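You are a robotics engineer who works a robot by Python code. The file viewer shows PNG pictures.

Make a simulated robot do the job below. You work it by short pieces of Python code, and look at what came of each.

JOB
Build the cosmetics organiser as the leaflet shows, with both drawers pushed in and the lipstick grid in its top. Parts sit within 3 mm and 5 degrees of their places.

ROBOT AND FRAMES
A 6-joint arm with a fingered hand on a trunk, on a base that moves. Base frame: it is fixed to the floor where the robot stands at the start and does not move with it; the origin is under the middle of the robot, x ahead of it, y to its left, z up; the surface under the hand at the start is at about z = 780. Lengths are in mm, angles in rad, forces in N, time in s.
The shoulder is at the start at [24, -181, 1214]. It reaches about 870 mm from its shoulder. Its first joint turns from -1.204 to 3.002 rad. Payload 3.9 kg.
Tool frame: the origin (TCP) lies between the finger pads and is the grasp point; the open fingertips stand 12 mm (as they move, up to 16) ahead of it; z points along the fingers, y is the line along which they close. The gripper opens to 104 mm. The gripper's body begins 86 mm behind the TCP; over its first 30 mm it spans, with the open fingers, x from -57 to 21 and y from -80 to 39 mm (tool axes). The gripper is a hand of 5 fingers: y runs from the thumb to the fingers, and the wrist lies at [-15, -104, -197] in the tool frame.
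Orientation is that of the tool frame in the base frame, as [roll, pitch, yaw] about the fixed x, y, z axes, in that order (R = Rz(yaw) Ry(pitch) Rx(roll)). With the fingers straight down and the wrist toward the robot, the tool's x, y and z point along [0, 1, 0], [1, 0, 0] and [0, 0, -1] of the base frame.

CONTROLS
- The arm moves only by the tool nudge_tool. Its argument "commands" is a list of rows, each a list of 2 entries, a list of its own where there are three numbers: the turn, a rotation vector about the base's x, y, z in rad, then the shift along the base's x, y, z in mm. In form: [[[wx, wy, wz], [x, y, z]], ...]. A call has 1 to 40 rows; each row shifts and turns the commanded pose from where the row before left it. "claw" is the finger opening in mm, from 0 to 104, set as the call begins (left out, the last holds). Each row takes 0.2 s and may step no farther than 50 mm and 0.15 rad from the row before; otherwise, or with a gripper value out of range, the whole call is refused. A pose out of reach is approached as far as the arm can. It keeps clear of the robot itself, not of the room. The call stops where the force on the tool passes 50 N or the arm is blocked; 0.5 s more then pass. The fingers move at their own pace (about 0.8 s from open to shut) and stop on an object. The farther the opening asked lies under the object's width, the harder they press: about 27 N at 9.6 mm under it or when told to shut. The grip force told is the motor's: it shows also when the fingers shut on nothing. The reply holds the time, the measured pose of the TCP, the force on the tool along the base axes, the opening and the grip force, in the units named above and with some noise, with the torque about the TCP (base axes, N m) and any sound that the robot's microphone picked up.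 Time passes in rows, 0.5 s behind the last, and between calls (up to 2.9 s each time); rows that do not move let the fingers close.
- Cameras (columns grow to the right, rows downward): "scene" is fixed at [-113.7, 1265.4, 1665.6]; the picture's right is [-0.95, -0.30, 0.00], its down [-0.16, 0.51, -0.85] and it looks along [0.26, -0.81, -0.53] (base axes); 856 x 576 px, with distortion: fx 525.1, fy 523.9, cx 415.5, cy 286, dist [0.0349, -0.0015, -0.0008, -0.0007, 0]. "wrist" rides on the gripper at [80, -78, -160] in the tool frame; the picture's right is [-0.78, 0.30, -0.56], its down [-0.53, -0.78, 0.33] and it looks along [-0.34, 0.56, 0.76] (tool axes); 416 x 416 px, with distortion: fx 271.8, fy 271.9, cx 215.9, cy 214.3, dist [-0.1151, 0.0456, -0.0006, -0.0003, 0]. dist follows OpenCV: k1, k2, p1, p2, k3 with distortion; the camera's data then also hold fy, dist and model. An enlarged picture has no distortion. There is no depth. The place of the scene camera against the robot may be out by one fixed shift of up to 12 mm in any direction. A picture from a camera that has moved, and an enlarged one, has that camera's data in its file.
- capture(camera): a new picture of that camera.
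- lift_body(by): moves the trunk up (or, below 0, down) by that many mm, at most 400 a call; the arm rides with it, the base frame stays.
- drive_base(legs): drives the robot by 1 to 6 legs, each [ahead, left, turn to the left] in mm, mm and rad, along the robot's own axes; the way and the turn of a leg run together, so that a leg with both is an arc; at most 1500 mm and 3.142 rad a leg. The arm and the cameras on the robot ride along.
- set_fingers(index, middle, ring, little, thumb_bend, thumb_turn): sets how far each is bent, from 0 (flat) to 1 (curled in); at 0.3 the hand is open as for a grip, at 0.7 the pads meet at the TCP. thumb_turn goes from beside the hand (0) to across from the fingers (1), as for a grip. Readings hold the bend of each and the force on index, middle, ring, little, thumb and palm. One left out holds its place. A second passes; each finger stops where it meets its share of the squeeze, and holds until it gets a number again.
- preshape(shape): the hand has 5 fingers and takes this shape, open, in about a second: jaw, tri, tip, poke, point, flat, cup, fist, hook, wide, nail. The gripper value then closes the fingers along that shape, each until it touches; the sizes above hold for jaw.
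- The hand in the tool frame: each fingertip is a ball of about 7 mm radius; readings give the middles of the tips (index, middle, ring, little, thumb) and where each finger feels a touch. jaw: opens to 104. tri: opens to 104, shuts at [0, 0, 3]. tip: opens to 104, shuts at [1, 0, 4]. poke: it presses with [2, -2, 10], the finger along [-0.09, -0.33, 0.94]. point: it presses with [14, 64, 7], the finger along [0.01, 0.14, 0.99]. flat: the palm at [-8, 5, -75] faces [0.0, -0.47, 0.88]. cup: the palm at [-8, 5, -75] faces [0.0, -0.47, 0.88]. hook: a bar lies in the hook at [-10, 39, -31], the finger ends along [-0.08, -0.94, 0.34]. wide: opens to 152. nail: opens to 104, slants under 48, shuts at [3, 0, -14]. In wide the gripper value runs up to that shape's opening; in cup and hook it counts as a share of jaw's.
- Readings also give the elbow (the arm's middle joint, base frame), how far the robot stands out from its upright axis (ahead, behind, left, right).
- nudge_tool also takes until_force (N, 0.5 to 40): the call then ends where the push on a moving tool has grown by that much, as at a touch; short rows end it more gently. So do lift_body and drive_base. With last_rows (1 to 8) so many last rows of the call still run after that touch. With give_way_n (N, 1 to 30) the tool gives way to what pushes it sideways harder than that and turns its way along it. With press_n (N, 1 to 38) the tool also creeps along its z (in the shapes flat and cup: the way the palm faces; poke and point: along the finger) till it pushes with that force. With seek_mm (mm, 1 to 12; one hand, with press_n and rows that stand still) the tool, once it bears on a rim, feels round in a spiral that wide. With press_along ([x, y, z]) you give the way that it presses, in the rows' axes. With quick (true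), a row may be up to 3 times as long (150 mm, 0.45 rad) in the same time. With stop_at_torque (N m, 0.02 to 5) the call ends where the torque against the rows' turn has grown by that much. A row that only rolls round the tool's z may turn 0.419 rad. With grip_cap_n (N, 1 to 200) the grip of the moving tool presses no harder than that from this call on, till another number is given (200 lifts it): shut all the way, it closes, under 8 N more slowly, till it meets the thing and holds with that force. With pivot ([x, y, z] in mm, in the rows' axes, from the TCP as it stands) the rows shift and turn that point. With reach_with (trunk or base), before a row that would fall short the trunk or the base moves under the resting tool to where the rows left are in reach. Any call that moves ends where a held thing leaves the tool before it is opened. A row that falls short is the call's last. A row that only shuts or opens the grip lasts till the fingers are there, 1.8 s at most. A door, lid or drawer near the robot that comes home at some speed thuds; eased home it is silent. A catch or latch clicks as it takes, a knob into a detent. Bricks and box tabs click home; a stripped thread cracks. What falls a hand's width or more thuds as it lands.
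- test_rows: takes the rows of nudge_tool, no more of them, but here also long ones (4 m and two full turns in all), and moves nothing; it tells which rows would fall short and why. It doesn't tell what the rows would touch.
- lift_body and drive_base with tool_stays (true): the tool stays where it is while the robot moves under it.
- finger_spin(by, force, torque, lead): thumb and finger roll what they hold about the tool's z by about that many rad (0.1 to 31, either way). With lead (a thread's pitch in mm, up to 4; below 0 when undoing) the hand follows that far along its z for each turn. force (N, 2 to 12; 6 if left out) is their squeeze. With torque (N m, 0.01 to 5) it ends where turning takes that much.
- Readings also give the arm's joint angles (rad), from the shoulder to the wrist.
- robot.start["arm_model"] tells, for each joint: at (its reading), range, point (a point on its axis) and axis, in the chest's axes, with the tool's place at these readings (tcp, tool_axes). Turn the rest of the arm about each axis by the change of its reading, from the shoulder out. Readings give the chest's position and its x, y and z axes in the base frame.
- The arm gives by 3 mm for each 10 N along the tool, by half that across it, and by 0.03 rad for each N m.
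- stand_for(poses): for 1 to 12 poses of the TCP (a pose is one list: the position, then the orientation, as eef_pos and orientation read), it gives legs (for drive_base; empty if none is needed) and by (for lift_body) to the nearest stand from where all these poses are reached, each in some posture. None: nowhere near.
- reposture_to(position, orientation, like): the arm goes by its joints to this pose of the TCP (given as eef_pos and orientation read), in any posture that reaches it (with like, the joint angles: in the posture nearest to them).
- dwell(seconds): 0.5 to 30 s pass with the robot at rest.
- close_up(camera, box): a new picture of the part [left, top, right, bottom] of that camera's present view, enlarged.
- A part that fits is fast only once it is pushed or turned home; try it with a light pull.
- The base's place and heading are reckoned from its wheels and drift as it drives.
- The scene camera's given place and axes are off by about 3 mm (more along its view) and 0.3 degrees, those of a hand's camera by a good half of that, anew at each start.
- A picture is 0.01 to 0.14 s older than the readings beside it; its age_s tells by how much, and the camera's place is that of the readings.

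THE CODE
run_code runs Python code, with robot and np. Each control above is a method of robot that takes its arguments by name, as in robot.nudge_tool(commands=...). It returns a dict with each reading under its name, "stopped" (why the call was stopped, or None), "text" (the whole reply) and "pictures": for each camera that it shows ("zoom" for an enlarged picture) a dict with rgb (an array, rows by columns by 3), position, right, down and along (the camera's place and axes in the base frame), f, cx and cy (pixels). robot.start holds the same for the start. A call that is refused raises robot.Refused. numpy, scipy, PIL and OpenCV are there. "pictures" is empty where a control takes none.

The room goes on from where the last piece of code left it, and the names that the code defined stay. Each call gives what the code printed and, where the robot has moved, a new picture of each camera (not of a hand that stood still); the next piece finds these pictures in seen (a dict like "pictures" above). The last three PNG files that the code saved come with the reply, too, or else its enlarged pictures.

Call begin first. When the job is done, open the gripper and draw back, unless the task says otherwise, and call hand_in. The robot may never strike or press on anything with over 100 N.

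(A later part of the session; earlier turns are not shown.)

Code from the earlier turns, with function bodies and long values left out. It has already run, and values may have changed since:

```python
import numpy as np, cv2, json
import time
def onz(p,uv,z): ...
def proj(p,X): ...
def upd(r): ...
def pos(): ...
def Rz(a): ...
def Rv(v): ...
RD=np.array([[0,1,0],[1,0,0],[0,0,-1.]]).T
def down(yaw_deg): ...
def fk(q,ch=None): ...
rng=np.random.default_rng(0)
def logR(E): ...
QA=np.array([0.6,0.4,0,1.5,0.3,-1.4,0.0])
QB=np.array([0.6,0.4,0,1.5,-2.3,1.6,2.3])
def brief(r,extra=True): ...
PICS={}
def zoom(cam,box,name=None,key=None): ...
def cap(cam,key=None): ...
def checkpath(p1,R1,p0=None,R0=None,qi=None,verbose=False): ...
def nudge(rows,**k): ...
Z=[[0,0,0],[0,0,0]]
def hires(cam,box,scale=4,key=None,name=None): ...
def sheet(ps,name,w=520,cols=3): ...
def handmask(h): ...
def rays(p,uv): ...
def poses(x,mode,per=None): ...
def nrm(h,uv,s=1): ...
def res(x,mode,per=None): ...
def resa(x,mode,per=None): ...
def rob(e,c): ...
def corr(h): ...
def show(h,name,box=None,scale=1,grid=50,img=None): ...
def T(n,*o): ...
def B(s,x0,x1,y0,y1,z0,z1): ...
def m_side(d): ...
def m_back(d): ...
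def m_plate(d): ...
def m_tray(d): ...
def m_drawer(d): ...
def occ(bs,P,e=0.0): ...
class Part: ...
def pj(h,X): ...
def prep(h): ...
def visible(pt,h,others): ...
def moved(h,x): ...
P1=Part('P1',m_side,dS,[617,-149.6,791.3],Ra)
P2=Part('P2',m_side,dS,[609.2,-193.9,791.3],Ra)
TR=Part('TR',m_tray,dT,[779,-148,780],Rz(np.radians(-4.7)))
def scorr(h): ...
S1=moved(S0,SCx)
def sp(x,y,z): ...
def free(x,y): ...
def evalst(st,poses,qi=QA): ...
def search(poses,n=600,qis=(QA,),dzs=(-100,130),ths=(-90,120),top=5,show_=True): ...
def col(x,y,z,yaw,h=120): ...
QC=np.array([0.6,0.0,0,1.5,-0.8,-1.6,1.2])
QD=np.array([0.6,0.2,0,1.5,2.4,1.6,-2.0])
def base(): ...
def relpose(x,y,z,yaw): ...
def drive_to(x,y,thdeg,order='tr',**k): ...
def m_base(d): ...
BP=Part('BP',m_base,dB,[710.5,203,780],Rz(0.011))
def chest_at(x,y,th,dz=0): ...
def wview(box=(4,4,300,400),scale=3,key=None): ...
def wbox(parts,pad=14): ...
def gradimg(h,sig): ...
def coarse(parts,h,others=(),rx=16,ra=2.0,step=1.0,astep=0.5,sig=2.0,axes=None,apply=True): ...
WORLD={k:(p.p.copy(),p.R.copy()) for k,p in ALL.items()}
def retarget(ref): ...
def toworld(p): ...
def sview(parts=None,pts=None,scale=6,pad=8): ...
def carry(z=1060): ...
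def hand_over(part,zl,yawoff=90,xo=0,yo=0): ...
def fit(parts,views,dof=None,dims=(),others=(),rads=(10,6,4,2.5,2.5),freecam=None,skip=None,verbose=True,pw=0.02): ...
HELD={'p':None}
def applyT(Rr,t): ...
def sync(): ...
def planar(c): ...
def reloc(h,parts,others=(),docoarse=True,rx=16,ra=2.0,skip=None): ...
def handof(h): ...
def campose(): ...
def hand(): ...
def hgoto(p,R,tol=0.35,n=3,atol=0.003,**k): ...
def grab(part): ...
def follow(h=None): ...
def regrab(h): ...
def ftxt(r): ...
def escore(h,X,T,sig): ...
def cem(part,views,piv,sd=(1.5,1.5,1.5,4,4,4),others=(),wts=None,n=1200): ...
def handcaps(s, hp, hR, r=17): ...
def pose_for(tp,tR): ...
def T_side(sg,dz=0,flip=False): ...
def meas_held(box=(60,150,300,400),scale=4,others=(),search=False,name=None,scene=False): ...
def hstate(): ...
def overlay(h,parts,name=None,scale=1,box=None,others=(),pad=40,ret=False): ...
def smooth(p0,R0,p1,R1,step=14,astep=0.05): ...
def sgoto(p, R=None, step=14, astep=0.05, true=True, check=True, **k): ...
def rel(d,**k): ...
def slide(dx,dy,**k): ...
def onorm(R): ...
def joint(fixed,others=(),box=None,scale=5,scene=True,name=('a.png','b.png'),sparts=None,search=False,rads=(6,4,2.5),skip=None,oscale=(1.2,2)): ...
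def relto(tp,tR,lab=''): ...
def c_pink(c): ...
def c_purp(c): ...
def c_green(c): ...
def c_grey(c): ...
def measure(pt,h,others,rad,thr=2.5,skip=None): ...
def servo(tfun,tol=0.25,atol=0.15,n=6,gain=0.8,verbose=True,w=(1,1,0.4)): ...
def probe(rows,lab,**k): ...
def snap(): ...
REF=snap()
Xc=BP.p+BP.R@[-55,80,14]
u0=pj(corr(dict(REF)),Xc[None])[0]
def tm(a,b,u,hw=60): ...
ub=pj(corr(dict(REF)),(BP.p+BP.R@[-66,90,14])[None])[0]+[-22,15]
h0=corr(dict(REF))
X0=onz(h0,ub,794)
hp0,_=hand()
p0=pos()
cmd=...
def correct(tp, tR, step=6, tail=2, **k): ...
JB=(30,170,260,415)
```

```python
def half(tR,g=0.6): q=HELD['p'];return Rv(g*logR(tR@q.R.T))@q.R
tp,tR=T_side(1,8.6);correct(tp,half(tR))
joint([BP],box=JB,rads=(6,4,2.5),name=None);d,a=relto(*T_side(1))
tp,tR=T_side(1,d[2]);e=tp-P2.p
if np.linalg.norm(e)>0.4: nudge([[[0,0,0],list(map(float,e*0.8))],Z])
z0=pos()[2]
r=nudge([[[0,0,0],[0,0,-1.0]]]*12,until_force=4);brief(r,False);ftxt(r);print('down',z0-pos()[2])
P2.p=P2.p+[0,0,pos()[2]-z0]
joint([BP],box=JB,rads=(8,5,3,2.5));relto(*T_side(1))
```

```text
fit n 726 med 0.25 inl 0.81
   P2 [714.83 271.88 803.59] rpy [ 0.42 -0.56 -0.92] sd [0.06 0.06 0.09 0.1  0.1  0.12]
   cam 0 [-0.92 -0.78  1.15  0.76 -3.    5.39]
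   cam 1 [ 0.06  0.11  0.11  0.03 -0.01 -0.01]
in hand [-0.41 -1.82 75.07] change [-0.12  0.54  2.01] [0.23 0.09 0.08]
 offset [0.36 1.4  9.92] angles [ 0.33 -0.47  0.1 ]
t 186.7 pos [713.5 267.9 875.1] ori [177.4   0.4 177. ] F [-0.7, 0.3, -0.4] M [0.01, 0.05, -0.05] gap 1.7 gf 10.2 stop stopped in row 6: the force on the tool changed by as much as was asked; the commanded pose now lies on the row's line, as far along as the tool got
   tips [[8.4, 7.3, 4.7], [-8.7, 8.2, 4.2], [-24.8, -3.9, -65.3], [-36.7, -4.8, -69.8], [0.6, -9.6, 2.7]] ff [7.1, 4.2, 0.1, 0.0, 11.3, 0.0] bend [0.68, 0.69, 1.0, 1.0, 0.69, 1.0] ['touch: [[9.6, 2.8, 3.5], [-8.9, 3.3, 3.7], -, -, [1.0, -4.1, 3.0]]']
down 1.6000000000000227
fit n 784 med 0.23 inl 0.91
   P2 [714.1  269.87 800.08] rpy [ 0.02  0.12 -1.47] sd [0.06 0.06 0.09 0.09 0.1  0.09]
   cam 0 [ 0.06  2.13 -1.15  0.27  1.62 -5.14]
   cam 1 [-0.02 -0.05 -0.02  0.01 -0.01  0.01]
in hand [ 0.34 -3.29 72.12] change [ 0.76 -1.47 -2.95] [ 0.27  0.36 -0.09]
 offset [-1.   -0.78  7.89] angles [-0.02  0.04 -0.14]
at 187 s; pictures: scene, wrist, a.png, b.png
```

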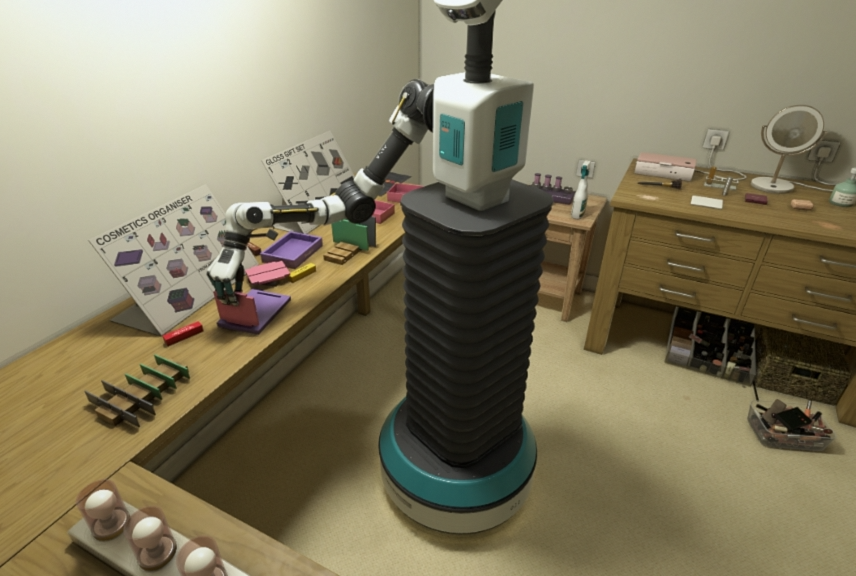

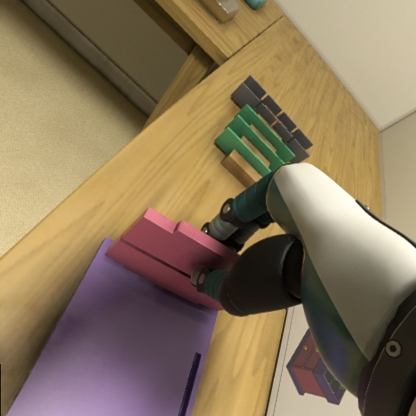

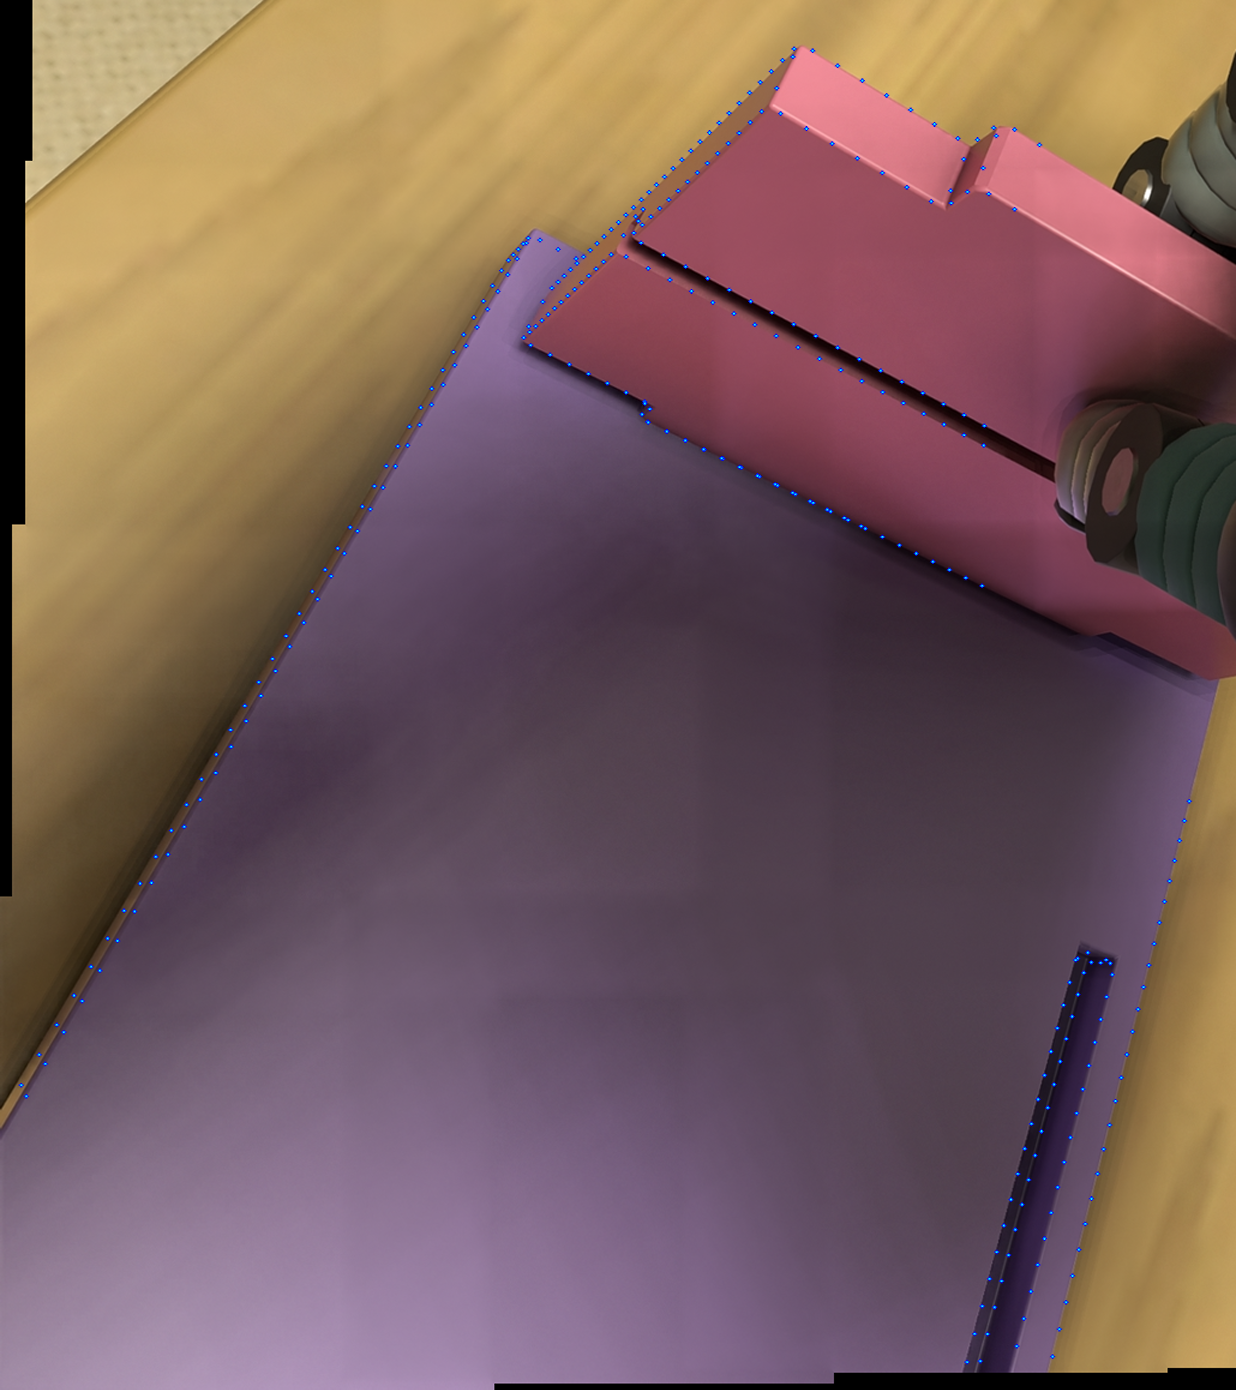

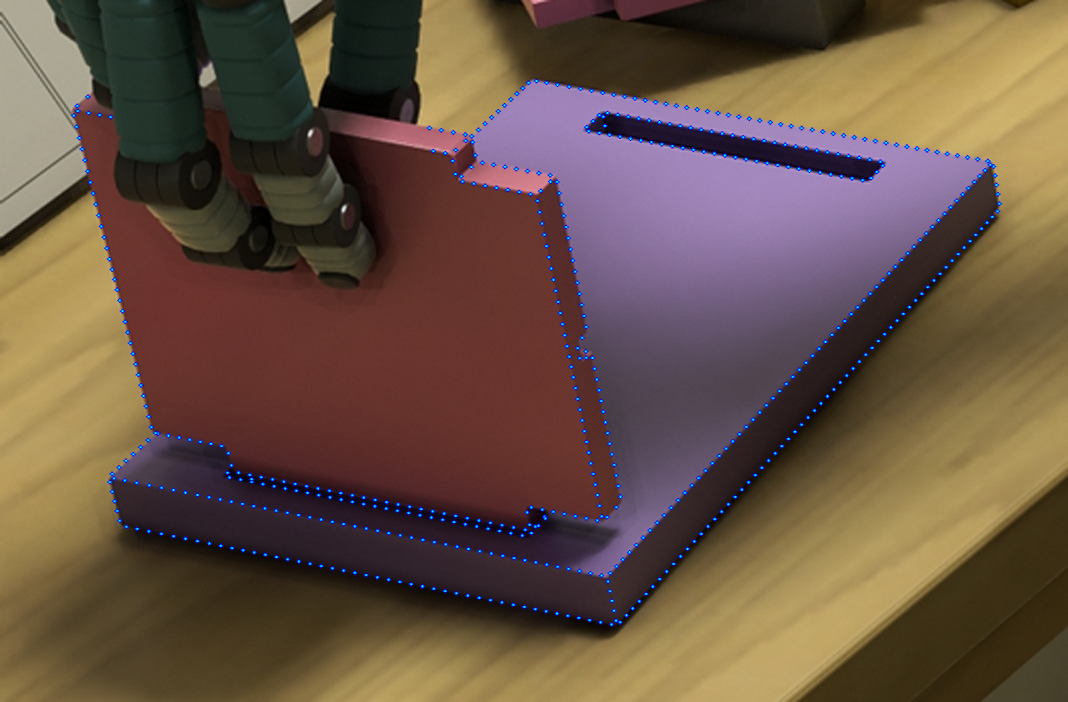

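```python
from scipy.spatial import cKDTree
_measure=measure
def measure(pt,h,others,rad,thr=2.5,skip=None):
    m=_measure(pt,h,others,rad,thr,skip)
    if m is None or len(m[0])==0: return m
    idx,um,n=m;keep=np.ones(len(idx),bool);u=pj(h,pt.world()[idx])
    for o in others:
        if o is pt or not hasattr(o,'col'): continue
        if getattr(pt,'col',None) is not getattr(o,'col') and pt is HELD['p']: continue
        ok,X,uv=visible(o,h,others)
        if not ok.any(): continue
        T=o.R.T[o.ax[ok]];Xs=np.concatenate([X[ok]+T*s for s in(-1,0,1)]);Ts=np.tile(T,(3,1));us=pj(h,Xs);t=pj(h,Xs+Ts)-us;t/=np.linalg.norm(t,axis=1,keepdims=True)
        pxmm=h['f']/((pt.p-h['position'])@h['along'])
        d,j=cKDTree(us).query(u);keep&=~((d<max(4,GAP[0]*pxmm))&(np.abs(np.einsum('ij,ij->i',t[j],n))<0.5))
    return idx[keep],um[keep],n[keep]
GAP=[1.8]
BP.ds=1.5;BP.build()
joint([BP],box=JB,rads=(10,7,4,2.5));relto(*T_side(1))
```

```text
fit n 1195 med 0.26 inl 0.94
   P2 [714.18 267.6  800.84] rpy [-0.13  0.09 -1.18] sd [0.06 0.07 0.09 0.09 0.1  0.09]
   cam 0 [ 0.4  -0.61  0.3  -0.42  1.82 -0.58]
   cam 1 [-0.03 -0.15 -0.09 -0.01  0.01  0.03]
in hand [ 0.2  -3.08 72.73] change [-0.14  0.21  0.62] [ 0.1  -0.05 -0.04]
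 offset [-0.81 -1.3   7.39] angles [-0.15  0.1  -0.14]
at 187 s; pictures: a.png, b.png
```

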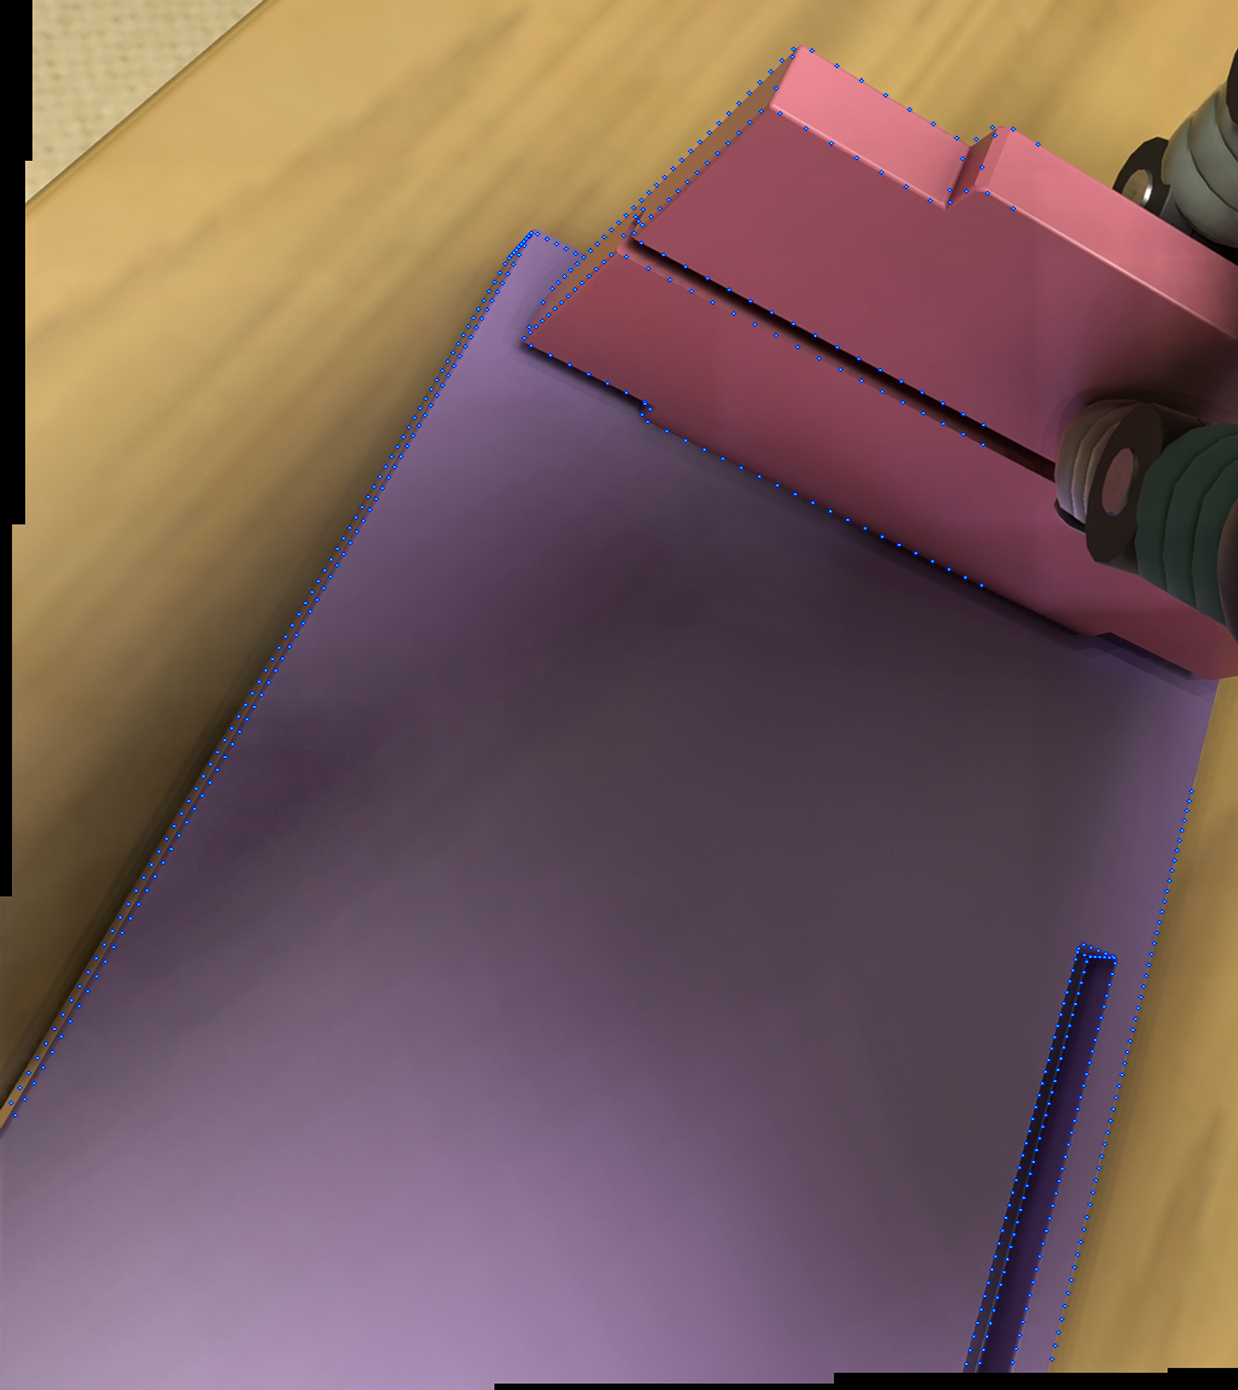

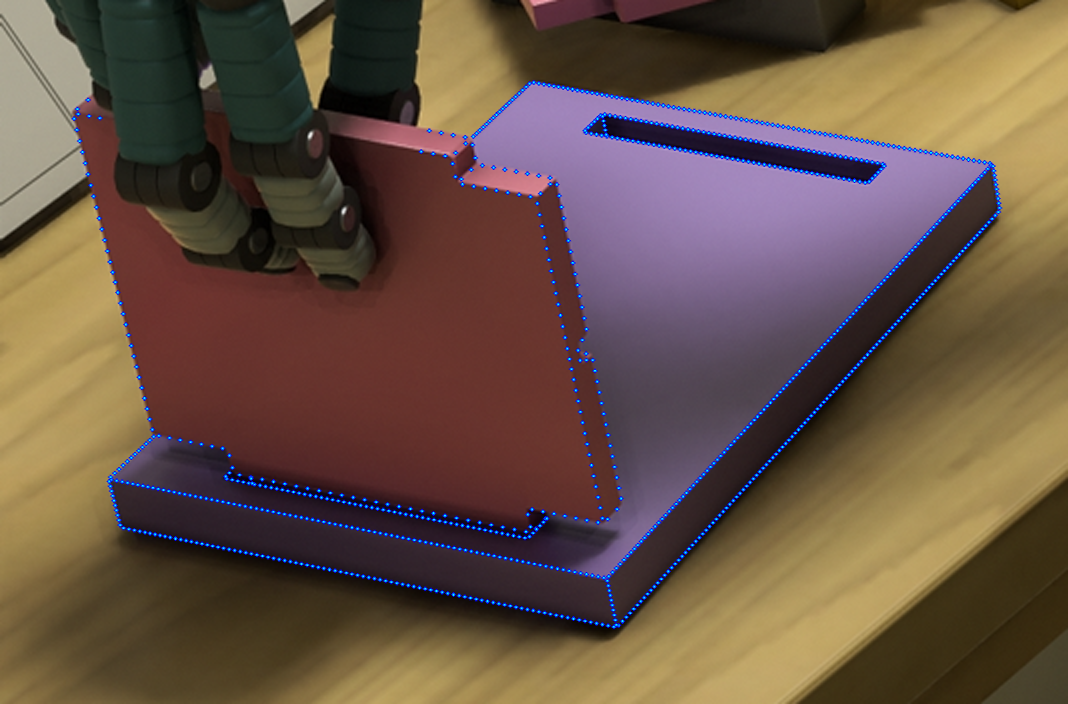

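```python
def mv(d,n=1,w=(0,0,0)): return [[[float(a)/n for a in w],[float(a)/n for a in d]] for _ in range(n)]
tp,tR=T_side(1,7.4);e=tp-P2.p
nudge(mv([0,0,1])+mv([e[0],e[1],0])+[Z,Z])
z0=pos()[2]
r=nudge(mv([0,0,-11],11),until_force=5);brief(r,False);ftxt(r);print('down',z0-pos()[2])
joint([BP],box=JB,rads=(10,7,4,2.5),oscale=(0.7,1.5));relto(*T_side(1))
```

```text
t 190.6 pos [714.6 269.1 867.8] ori [177.4   0.4 177. ] F [-0.7, 0.7, 0.5] M [0.01, 0.0, 0.01] gap 0.9 gf 9.9 stop stopped in row 11: the force on the tool changed by as much as was asked; the commanded pose now lies on the row's line, as far along as the tool got
   tips [[8.4, 7.3, 4.7], [-7.6, 8.9, 3.3], [-24.8, -3.9, -65.3], [-36.7, -4.8, -69.8], [0.6, -9.6, 2.7]] ff [5.9, 4.5, 0.0, 0.0, 10.2, 0.1] bend [0.67, 0.69, 1.0, 1.0, 0.69, 1.0] ['touch: [[9.7, 2.4, 5.7], [-7.9, 3.7, 4.8], -, -, [0.7, -4.8, 2.9]]']
down 7.800000000000068
fit n 1079 med 0.25 inl 0.91
   P2 [714.38 269.6  794.15] rpy [-0.13 -0.06 -1.16] sd [0.06 0.07 0.1  0.1  0.11 0.11]
   cam 0 [-1.39 -1.93  1.67  0.56 -1.57  6.78]
   cam 1 [-0.04 -0.06 -0.   -0.    0.02  0.03]
in hand [ 0.15 -2.4  75.3 ] change [-0.05  0.69  2.57] [0.11 0.06 0.35]
 offset [-0.62 -0.05  0.8 ] angles [-0.19  0.06 -0.15]
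at 191 s; pictures: scene, wrist, a.png, b.png
```

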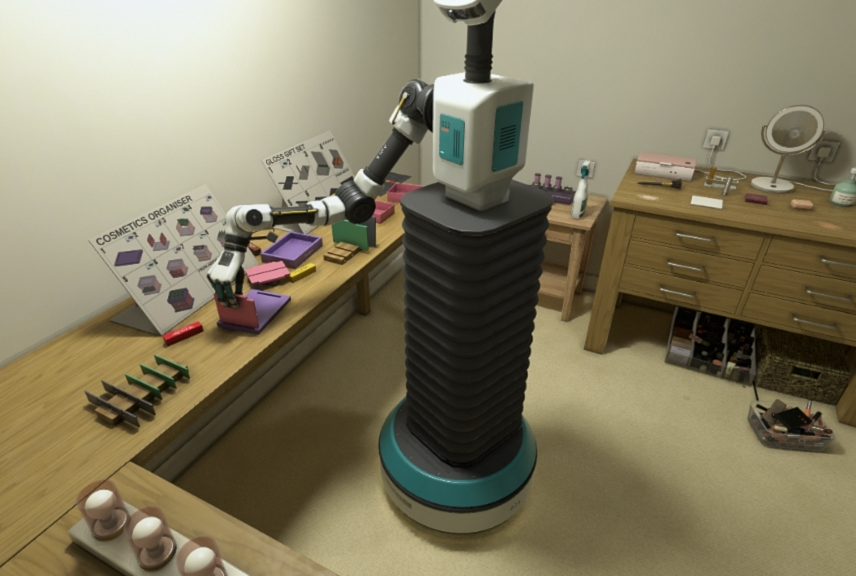

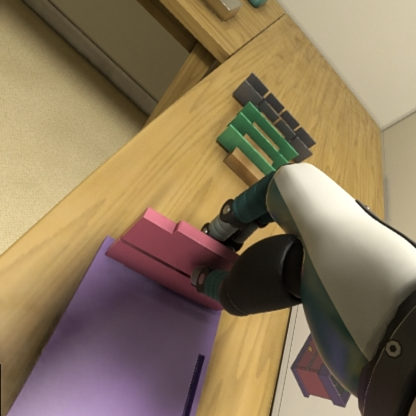

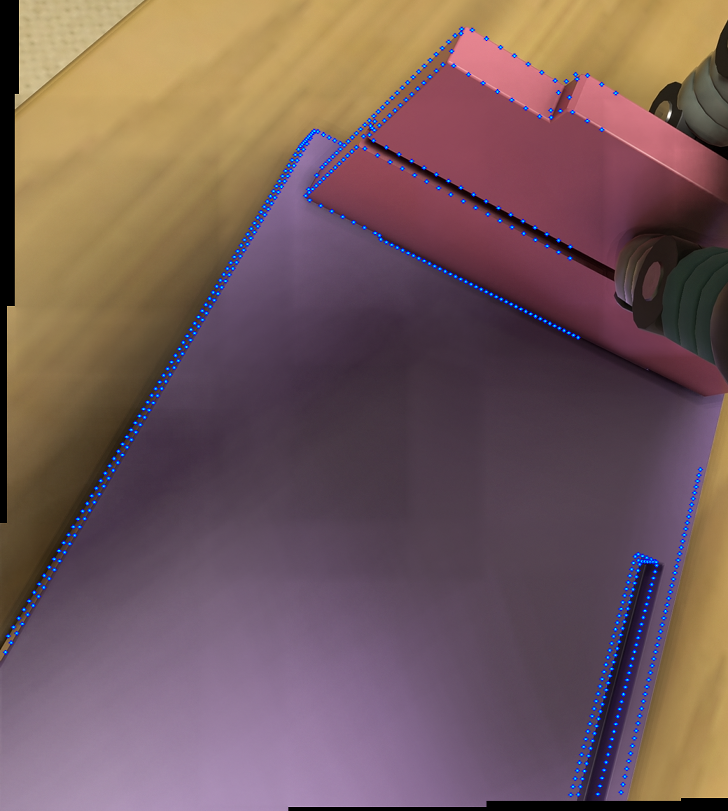

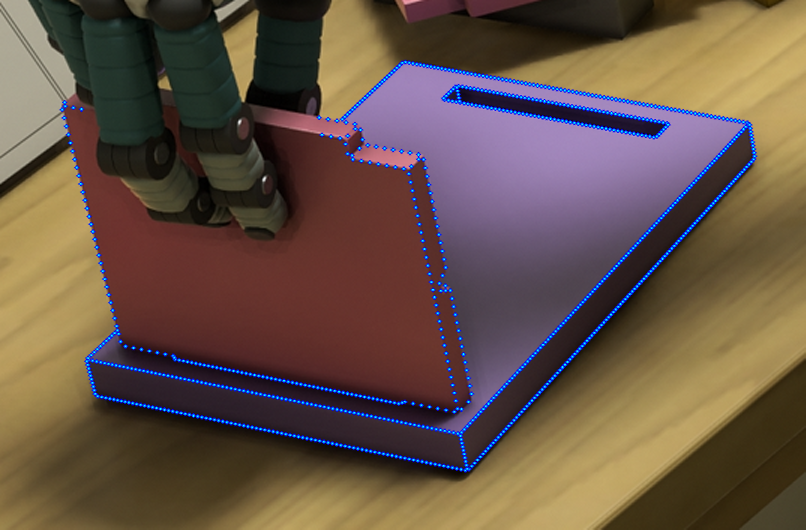

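```python
z0=pos()[2]
r=nudge(mv([0,0,-5],7),until_force=9);brief(r,False);ftxt(r);print('down',z0-pos()[2],[l for l in r['text'].split('\n') if 'heard' in l])
r=nudge([Z]*4,claw=22);brief(r,False)
r=nudge(mv([0,0,45],6));brief(r,False)
HELD['p']=None;P2.p,P2.R=T_side(1)
s=sview([P2,BP],pad=6);fit([P2,BP],[s],dof={'P2':'za','BP':'xyc'},rads=(4,3,2));print(BP.R.T@(P2.p-BP.p));show(s,'a.png',None,2,0)
```

```text
t 192.2 pos [714.  270.5 867.7] ori [177.1   0.5 177. ] F [-1.6, 0.6, 6.8] M [-0.03, 0.05, 0.01] gap 0.9 gf 9.6 stop None
   tips [[8.4, 7.3, 4.7], [-7.6, 8.9, 3.3], [-24.8, -3.9, -65.3], [-36.7, -4.8, -69.8], [0.6, -9.6, 2.7]] ff [6.1, 4.8, 0.0, 0.1, 10.9, 0.0] bend [0.68, 0.69, 1.0, 1.0, 0.69, 1.0] ['touch: [[8.5, 2.0, 4.5], [-7.4, 3.8, 4.1], -, -, [1.2, -5.3, 2.3]]']
down 0.09999999999990905 []
t 194.9 pos [714.4 270.3 867.8] ori [177.4   0.2 177. ] F [-0.2, -0.2, 0.7] M [-0.02, 0.0, 0.01] gap 23.6 gf 0.0 stop None
t 196.5 pos [713.4 268.3 907.5] ori [177.4   0.5 177.1] F [0.6, -1.1, -0.3] M [-0.01, 0.01, 0.03] gap 23.6 gf 0.1 stop None
fit n 840 med 0.21 inl 0.90
   P2 [716.59 270.86 792.07] rpy [-0.09 -0.03 -1.39] sd [0.1  0.13]
   BP [714.71 193.21 777.47] rpy [ 0.02 -0.02 -1.43] sd [0.05 0.04 0.08]
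[-0.055 77.675 14.572]
at 196 s; pictures: scene, wrist, a.png
```

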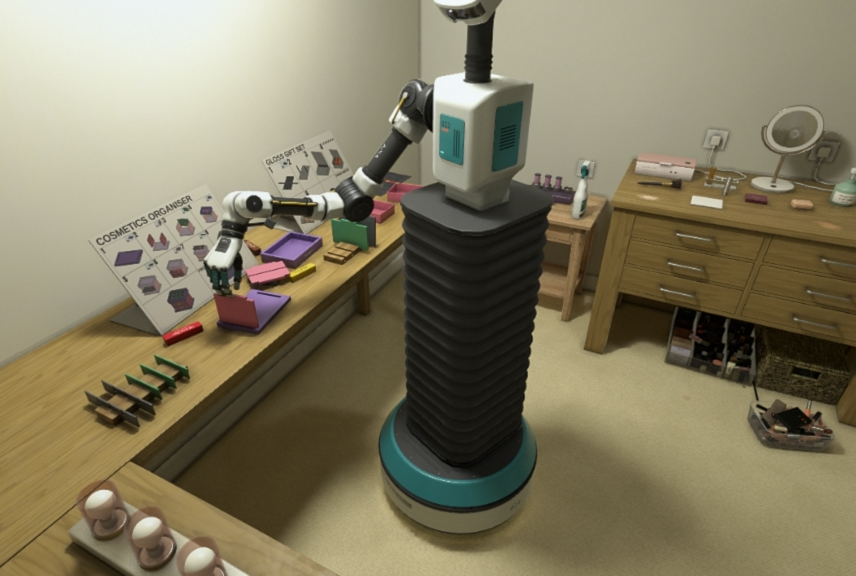

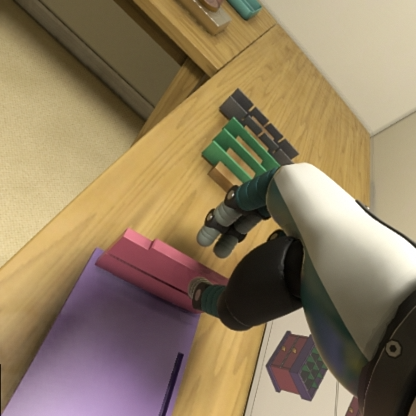

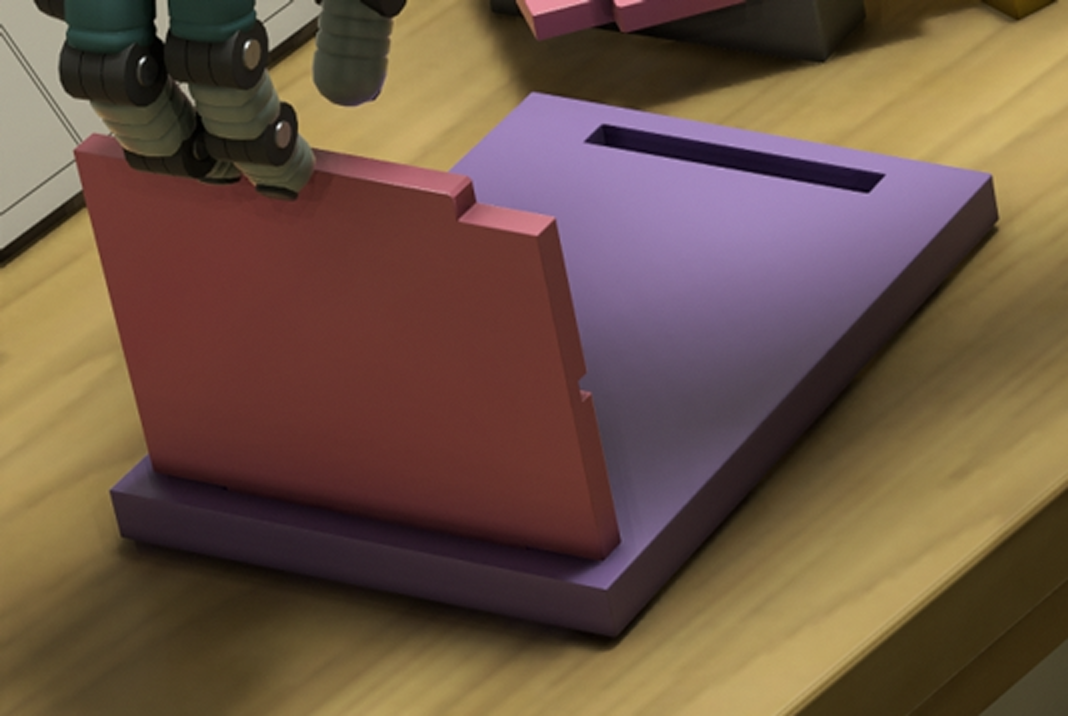

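```python
toworld(BP);WORLD['P2']=(WORLD['BP'][0]+WORLD['BP'][1]@[0,77.5,14.3],WORLD['BP'][1].copy());sync()
rel([0,-60,90],step=20)
r=upd(robot.preshape(shape='wide'))
for c in(150,125,112,104,96):
    r=nudge([Z]*2,claw=c,grip_cap_n=200);print(c,r['finger_gap'],r['fingertips'],r['bend'])
c=proj(S1,pos()+[0,0,50])[0];show(hires('scene',[int(c[0]-50),int(c[1]-50),int(c[0]+50),int(c[1]+45)],6),'a.png',None,1.3,0)
for uv in((137,876),(203,912),(349,646),(410,680)): print('yellow',onz(PICS['drop1'],uv,800).round())
print(P1.p+P1.R@[0,0,44.7],WORLD['P1'])
```

```text
150 151.5 [[5.3, 80.8, -13.9], [-10.6, 82.1, -11.9], [-27.7, 82.0, -15.5], [-44.6, 77.1, -37.0], [-0.5, -82.6, -14.8]] [0.15, 0.16, 0.14, 0.0, 0.0, 1.0]
125 124.6 [[6.6, 69.6, -4.0], [-10.3, 68.9, -1.7], [-27.4, 70.1, -6.0], [-43.3, 66.0, -26.1], [-0.2, -70.0, -4.7]] [0.25, 0.24, 0.23, 0.18, 0.0, 1.0]
112 114.8 [[5.9, 62.2, -0.4], [-11.5, 62.9, 1.9], [-26.4, 62.8, -1.3], [-42.6, 59.9, -21.1], [-0.2, -63.3, -0.7]] [0.29, 0.28, 0.28, 0.26, 0.38, 0.97]
104 104.1 [[5.9, 58.3, 3.0], [-10.5, 58.6, 3.8], [-26.8, 60.0, -1.0], [-43.1, 57.3, -18.6], [0.2, -59.0, 2.0]] [0.3, 0.3, 0.3, 0.3, 0.3, 0.97]
96 94.2 [[6.4, 55.7, 4.0], [-11.2, 54.7, 4.8], [-27.3, 56.4, -0.4], [-42.6, 53.7, -17.2], [0.1, -55.3, 2.7]] [0.34, 0.33, 0.33, 0.33, 0.33, 0.98]
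yellow [646. -73. 800.]
yellow [668. -81. 800.]
yellow [686.  19. 800.]
yellow [711.  12. 800.]
[772.308  15.563 805.513] (array([803.311,  -1.208, 808.148]), array([[ 0.686,  0.   , -0.728],
       [ 0.728, -0.002,  0.686],
       [-0.001, -1.   , -0.002]]))
at 204 s; pictures: scene, wrist, a.png
```

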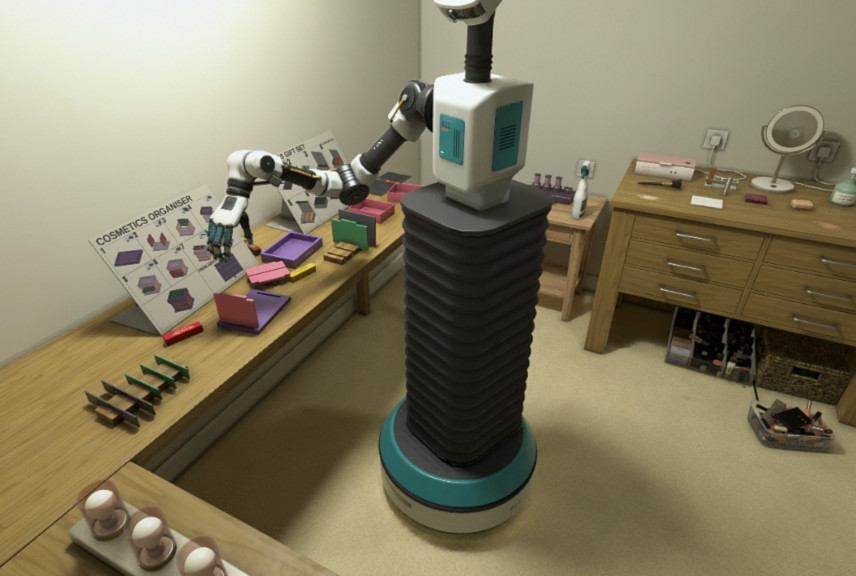

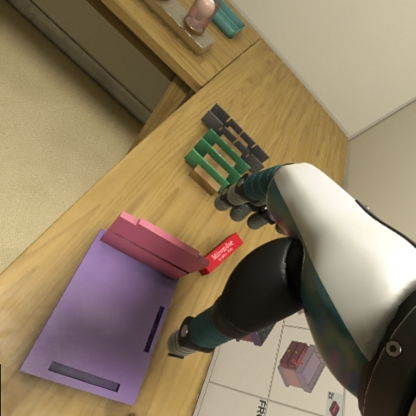

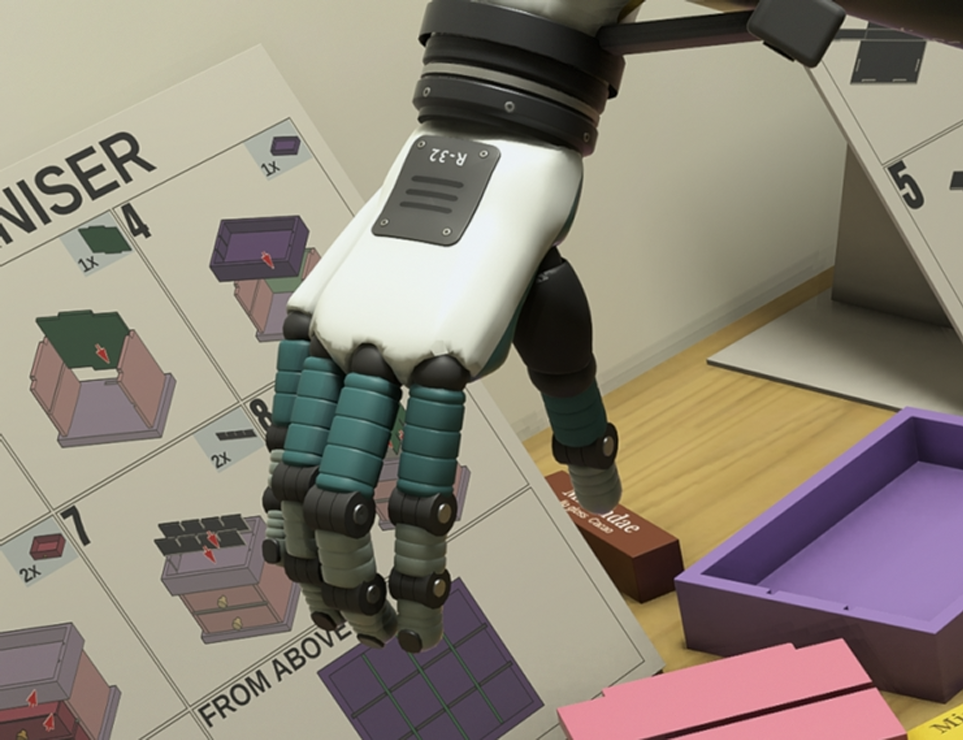

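```python
def horiz(yaw,pitch=0,roll=0):
    # tool z along heading yaw, pitched down by pitch; thumb up when roll=0
    return Rz(np.radians(yaw))@Rv([0,np.radians(pitch),0])@np.array([[0,-1,0],[0,0,-1],[1,0,0.]]).T@Rv([0,0,np.radians(roll)])
print(horiz(0),np.linalg.det(horiz(0)),np.round(horiz(0,90)-RD,3).any())
RDm=down(0);print(RDm)
```

```text
[[ 0.  0.  1.]
 [-1.  0.  0.]
 [ 0. -1.  0.]] 1.0 True
[[ 0.  1.  0.]
 [ 1.  0.  0.]
 [ 0.  0. -1.]]
at 204 s; pictures: none, as the robot has not moved
```

```python
QS=[QA,QC,QD,QB,np.array([0.3,0.3,0,1.2,0.0,-0.8,2.8]),np.array([0.3,0.3,0,1.2,0.0,-0.8,-2.8]),np.array([0.3,0.3,0,1.5,0.0,0.8,2.8]),np.array([0.3,0.3,0,1.5,0.0,0.8,0]),np.array([0.3,0.3,0,1.5,2.0,0.8,0]),np.array([0.3,0.3,0,1.5,-2.0,0.8,0])]
t=time.time()
print('wide pick+set');o1=search([(np.array([770,22,808]),down(-43)),(np.array([770,22,900]),down(-43)),(np.array([660,10,850]),down(-25)),(np.array([560,0,787]),down(-10))],400,dzs=(-100,0),ths=(-50,40))
def search2(poses,n=300,qis=QS,dzs=(-250,0),ths=(-60,90),top=6,dr=(450,950)):
    out=[];c=np.mean([p for p,R in poses],axis=0)
    while n>0:
        th=np.radians(rng.uniform(*ths));a=rng.uniform(-1.4,0.5);d=rng.uniform(*dr)
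        b=c-Rz(th)@np.array([24+d*np.cos(a),-181+d*np.sin(a),0])
        if not free(b[0],b[1]): n-=0.05;continue
        n-=1;st=(b[0],b[1],th,rng.uniform(*dzs));got=[]
        for qi in qis:
            mm,Q,sm=evalst(st,poses,qi)
            if mm>0 and not any(np.abs(Q[0]-g).max()<0.1 for g in got): got.append(Q[0]);out.append((min(mm,sm/120),mm,sm,st,Q))
    out.sort(key=lambda a:-a[0])
    for sc,mm,sm,st,Q in out[:top]: print('  m %.2f s %.0f st %.0f %.0f %.0fdeg dz %.0f'%(mm,sm,st[0],st[1],np.degrees(st[2]),st[3]),Q[0].round(2),Q[-1].round(2),'elbow',fk(Q[0],chest_at(*st))[2][3].round())
    return out
print('level thumb up');o2=search2([(np.array([530,5,784]),horiz(-10)),(np.array([480,14,784]),horiz(-10))],200)
print('level thumb down');o3=search2([(np.array([530,5,784]),horiz(-10,0,180)),(np.array([480,14,784]),horiz(-10,0,180))],200,dzs=(-400,0))
print(time.time()-t)
```

```text
wide pick+set
  m 0.60 s 73 st 162 355 14deg dz -22 [ 0.36  0.31  0.    1.14 -0.24 -1.12  0.99] elbow [ 376.  112. 1019.]
  m 0.60 s 87 st 156 356 8deg dz -33 [ 0.49  0.19  0.    1.03 -0.33 -1.08  0.92] elbow [ 379.  133. 1020.]
  m 0.59 s 83 st 156 363 7deg dz -46 [ 0.51  0.19  0.    1.05 -0.32 -1.11  0.88] elbow [ 379.  137. 1010.]
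  m 0.64 s 67 st 142 432 3deg dz -91 [ 0.65  0.26  0.    0.94 -0.22 -1.1   0.75] elbow [388. 174. 998.]
  m 0.55 s 68 st 104 297 25deg dz -27 [ 0.37  0.41  0.    1.08 -0.2  -1.16  1.14] elbow [ 375.   71. 1026.]
level thumb up
  m 0.68 s 79 st -200 -74 74deg dz -113 [-0.24  0.71  0.    1.44 -0.26 -1.22 -1.41] [-0.27  0.62  0.    1.57 -0.34 -1.32 -1.41] elbow [ 180. -202.  961.]
  m 0.63 s 88 st -111 -159 80deg dz -67 [-0.13  0.44  0.    1.37 -0.51 -1.31 -1.38] [-0.15  0.33  0.    1.45 -0.61 -1.37 -1.39] elbow [ 211. -217.  958.]
  m 0.70 s 72 st -294 -93 53deg dz -238 [ 0.62  0.35  0.    1.   -0.49 -1.1  -2.08] [ 0.5   0.3   0.    1.23 -0.52 -1.23 -2.08] elbow [  77. -105.  852.]
  m 0.76 s 71 st -284 -130 60deg dz -207 [ 0.52  0.44  0.    1.   -0.46 -1.11 -1.94] [ 0.4   0.38  0.    1.22 -0.5  -1.24 -1.93] elbow [  93. -131.  873.]
  m 0.66 s 70 st -139 111 41deg dz -88 [-0.06  0.33  0.    1.45 -0.54 -0.89 -1.9 ] [-0.17  0.26  0.    1.59 -0.62 -0.94 -1.88] elbow [ 72. -95. 924.]
  m 0.57 s 75 st -276 -113 69deg dz -234 [ 0.2   0.73  0.    1.34 -0.18 -1.31 -1.81] [ 0.12  0.68  0.    1.52 -0.23 -1.43 -1.78] elbow [ 135. -178.  856.]
level thumb down
  m 0.59 s 72 st -176 -30 61deg dz -279 [-0.17  0.63  0.    1.67  1.51  1.41 -1.33] [-0.24  0.53  0.    1.81  1.43  1.42 -1.42] elbow [ 154. -218.  778.]
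  m 0.77 s 70 st -255 42 46deg dz -387 [ 0.21  0.67  0.    1.19 -1.8  -1.    2.23] [ 0.09  0.64  0.    1.39 -1.73 -1.06  2.09] elbow [  92. -162.  691.]
  m 0.57 s 74 st -161 -227 70deg dz -303 [ 0.24  0.45  0.    1.01 -1.86 -1.41  2.04] [ 0.18  0.37  0.    1.15 -1.91 -1.44  1.95] elbow [ 188. -237.  741.]
  m 0.57 s 70 st -131 -206 71deg dz -248 [ 0.1   0.35  0.    1.42  1.26  1.43 -1.4 ] [ 0.05  0.24  0.    1.52  1.16  1.44 -1.47] elbow [ 176. -234.  772.]
  m 0.67 s 68 st -161 -227 70deg dz -303 [ 0.2   0.39  0.    1.46  1.31  1.33 -1.5 ] [ 0.15  0.28  0.    1.57  1.22  1.33 -1.58] elbow [ 167. -240.  729.]
  m 0.76 s 68 st -277 4 49deg dz -387 [ 0.29  0.66  0.    1.08 -1.84 -1.01  2.24] [ 0.17  0.63  0.    1.3  -1.76 -1.07  2.09] elbow [  92. -162.  696.]
29.50014615058899
at 204 s; pictures: none, as the robot has not moved
```

```python
for beta in(0,20,35):
    R=Rv([0,-np.radians(beta),0])@down(-90);print('beta',beta,R[:,2])
    o=search([(np.array([710,128,868]),R),(np.array([710,128,915]),R)],500,(QC,),dzs=(-120,20),ths=(-60,50),top=4)
```

```text
beta 0 [ 0.  0. -1.]
  m 0.34 s 51 st 59 502 16deg dz -68 [ 0.83  0.34  0.    0.68 -0.42 -1.55  1.6 ] elbow [ 391.  286. 1068.]
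  m 0.31 s 48 st 55 475 12deg dz -101 [ 0.94  0.22  0.    0.63 -0.52 -1.59  1.58] elbow [ 391.  279. 1057.]
  m 0.31 s 39 st 58 322 20deg dz -3 [ 0.84  0.1   0.    0.51 -0.55 -1.54  1.9 ] elbow [ 394.  209. 1125.]
  m 0.26 s 45 st 61 287 23deg dz -1 [ 0.8   0.1   0.    0.58 -0.54 -1.6   1.93] elbow [ 395.  190. 1117.]
beta 20 [ 0.342  0.    -0.94 ]
  m 0.53 s 64 st 22 322 23deg dz 13 [ 0.63  0.15  0.    0.75 -0.62 -1.34  2.13] elbow [ 326.  195. 1092.]
  m 0.53 s 84 st 103 485 6deg dz 7 [ 0.51  0.13  0.    0.98 -0.58 -1.25  1.85] elbow [ 324.  277. 1062.]
  m 0.47 s 102 st 174 448 7deg dz 2 [ 0.26  0.07  0.    1.39 -0.62 -1.41  1.81] elbow [ 323.  253. 1016.]
  m 0.58 s 56 st 31 499 38deg dz 14 [-0.    0.81  0.    1.16  0.1  -1.32  2.26] elbow [ 326.  191. 1111.]
beta 35 [ 0.574  0.    -0.819]
  m 0.67 s 80 st -34 494 26deg dz -95 [ 0.49  0.56  0.    1.03 -0.3  -1.22  2.08] elbow [276. 240. 998.]
  m 0.66 s 86 st -7 499 23deg dz -83 [ 0.45  0.51  0.    1.1  -0.33 -1.23  2.08] elbow [277. 239. 995.]
  m 0.65 s 94 st 132 478 20deg dz 16 [-0.    0.41  0.    1.45 -0.44 -1.23  2.29] elbow [ 279.  194. 1038.]
  m 0.64 s 95 st 105 490 15deg dz -22 [ 0.18  0.35  0.    1.39 -0.46 -1.23  2.12] elbow [ 277.  225. 1004.]
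at 204 s; pictures: none, as the robot has not moved
```

```python
nudge([Z]*2,claw=128)
HANDPOLY=np.array([(208,178),(268,152),(315,155),(420,245),(420,420),(330,420),(300,322),(232,358),(160,392),(142,360),(200,295),(232,255),(240,232),(210,215)],float);HP_WIDE=HANDPOLY.copy()
carry();drive_to(156,356,10,'rt')
cP=P1.p+P1.R@[0,0,44.7];yawP=np.degrees(np.arctan2(-P1.R[1,2],-P1.R[0,2]));print(cP,yawP)
p,R=cP+[-30,0,140],down(yawP);checkpath(p,R,verbose=True);sgoto(p,R,step=25,astep=0.1);upd(robot.dwell(seconds=0.6))
h=wview((4,4,300,410),3);overlay(h,[P1,BP,P2,TR],'a.png',1)
```

```text
t 211.5 pos [ 708.    27.5 1060. ] ori [-179.9    0.   119.9] F [-0.1, 0.5, -0.7] M [0.02, 0.02, 0.0] gap 126.9 gf 0.0 stop None
   q [0.319, 0.899, 0.0, 1.831, 1.058, -1.4, -0.11] base [153.1, 352.3, 0.174] ff [0.0, 0.1, 0.0, 0.0, 0.0, 0.1] chest [128.4, 343.6, 1327.4]
[772.308  15.563 805.513] -44.681873500693506
path margin 0.54 err 0.0 dq 0.08 sig 57 [ 0.403  0.316  0.     1.472 -0.199 -1.464  0.869]
at 216 s; pictures: scene, wrist, a.png
```

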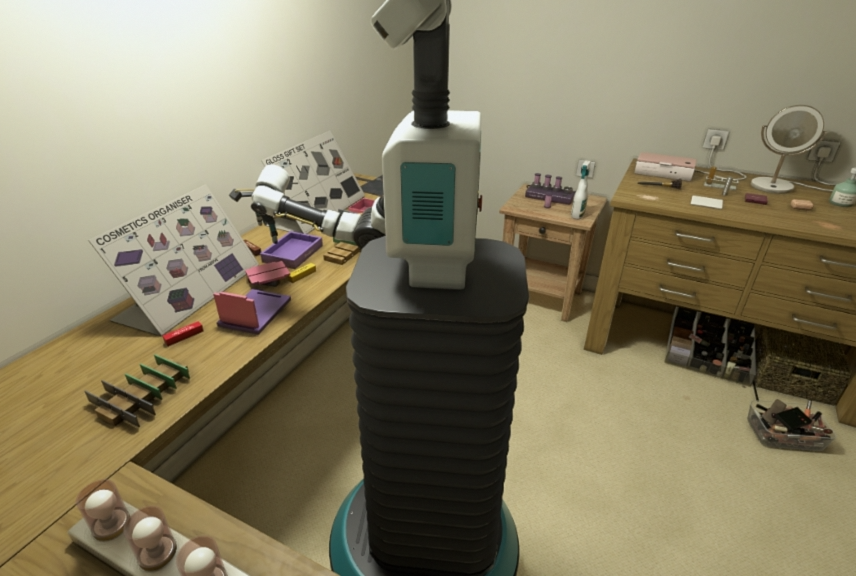

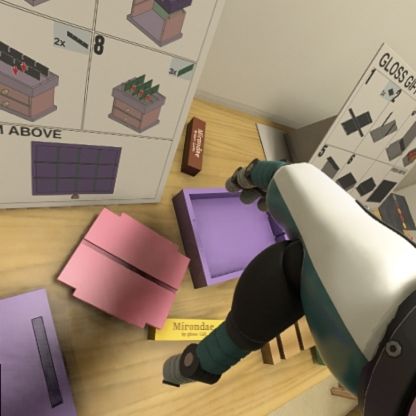

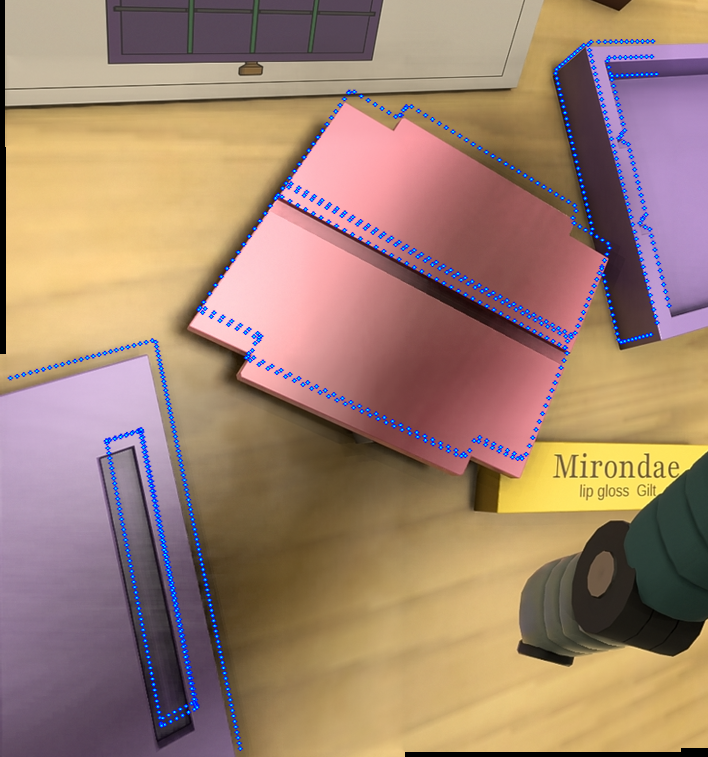

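```python
reloc(h,[BP,TR],[P1,P2],rx=12)
s=sview([P1,BP],pad=6);g=fit([BP],[s],dof={'-':''},others=[P2,P1],freecam=(3,0.3),rads=(5,3),verbose=True)[0]
coarse([P1],h,rx=6,ra=2)
vs=fit([P1],[h,g],others=[BP,P2,TR],rads=(6,4,2.5));toworld(P1)
overlay(h,[P1,BP,TR],'a.png',1,others=[P2]);overlay(g,[P1],'b.png',2.5,others=[P2])
cP=P1.p+P1.R@[0,0,44.7];print(cP,P1.R,BP.p)
```

```text
coarse 3.2 0.74 1.0 [-4.  3.  0.]
fit n 433 med 0.30 inl 0.84
   cam 0 [-1.02  0.79 -0.31 -1.44 -0.83  8.32]
reloc: moved [-5.3  2.4  3. ] BP [709.4 195.6 780.4] [ 0.08  0.05 -0.9 ]
fit n 698 med 0.18 inl 0.86
   cam 0 [-0.42  0.52  0.41  0.05  0.   -0.02]
coarse 3.28 1.12 -0.5 [-1.  2.  0.]
fit n 633 med 0.35 inl 0.81
   P1 [798.73 -12.11 806.35] rpy [-90.21   0.13  45.12] sd [0.05 0.06 0.1  0.13 0.14 0.09]
[767.056  19.432 806.185] [[ 0.706  0.001 -0.709]
 [ 0.709 -0.004  0.706]
 [-0.002 -1.    -0.004]] [709.439 195.596 780.443]
at 216 s; pictures: a.png, b.png
```

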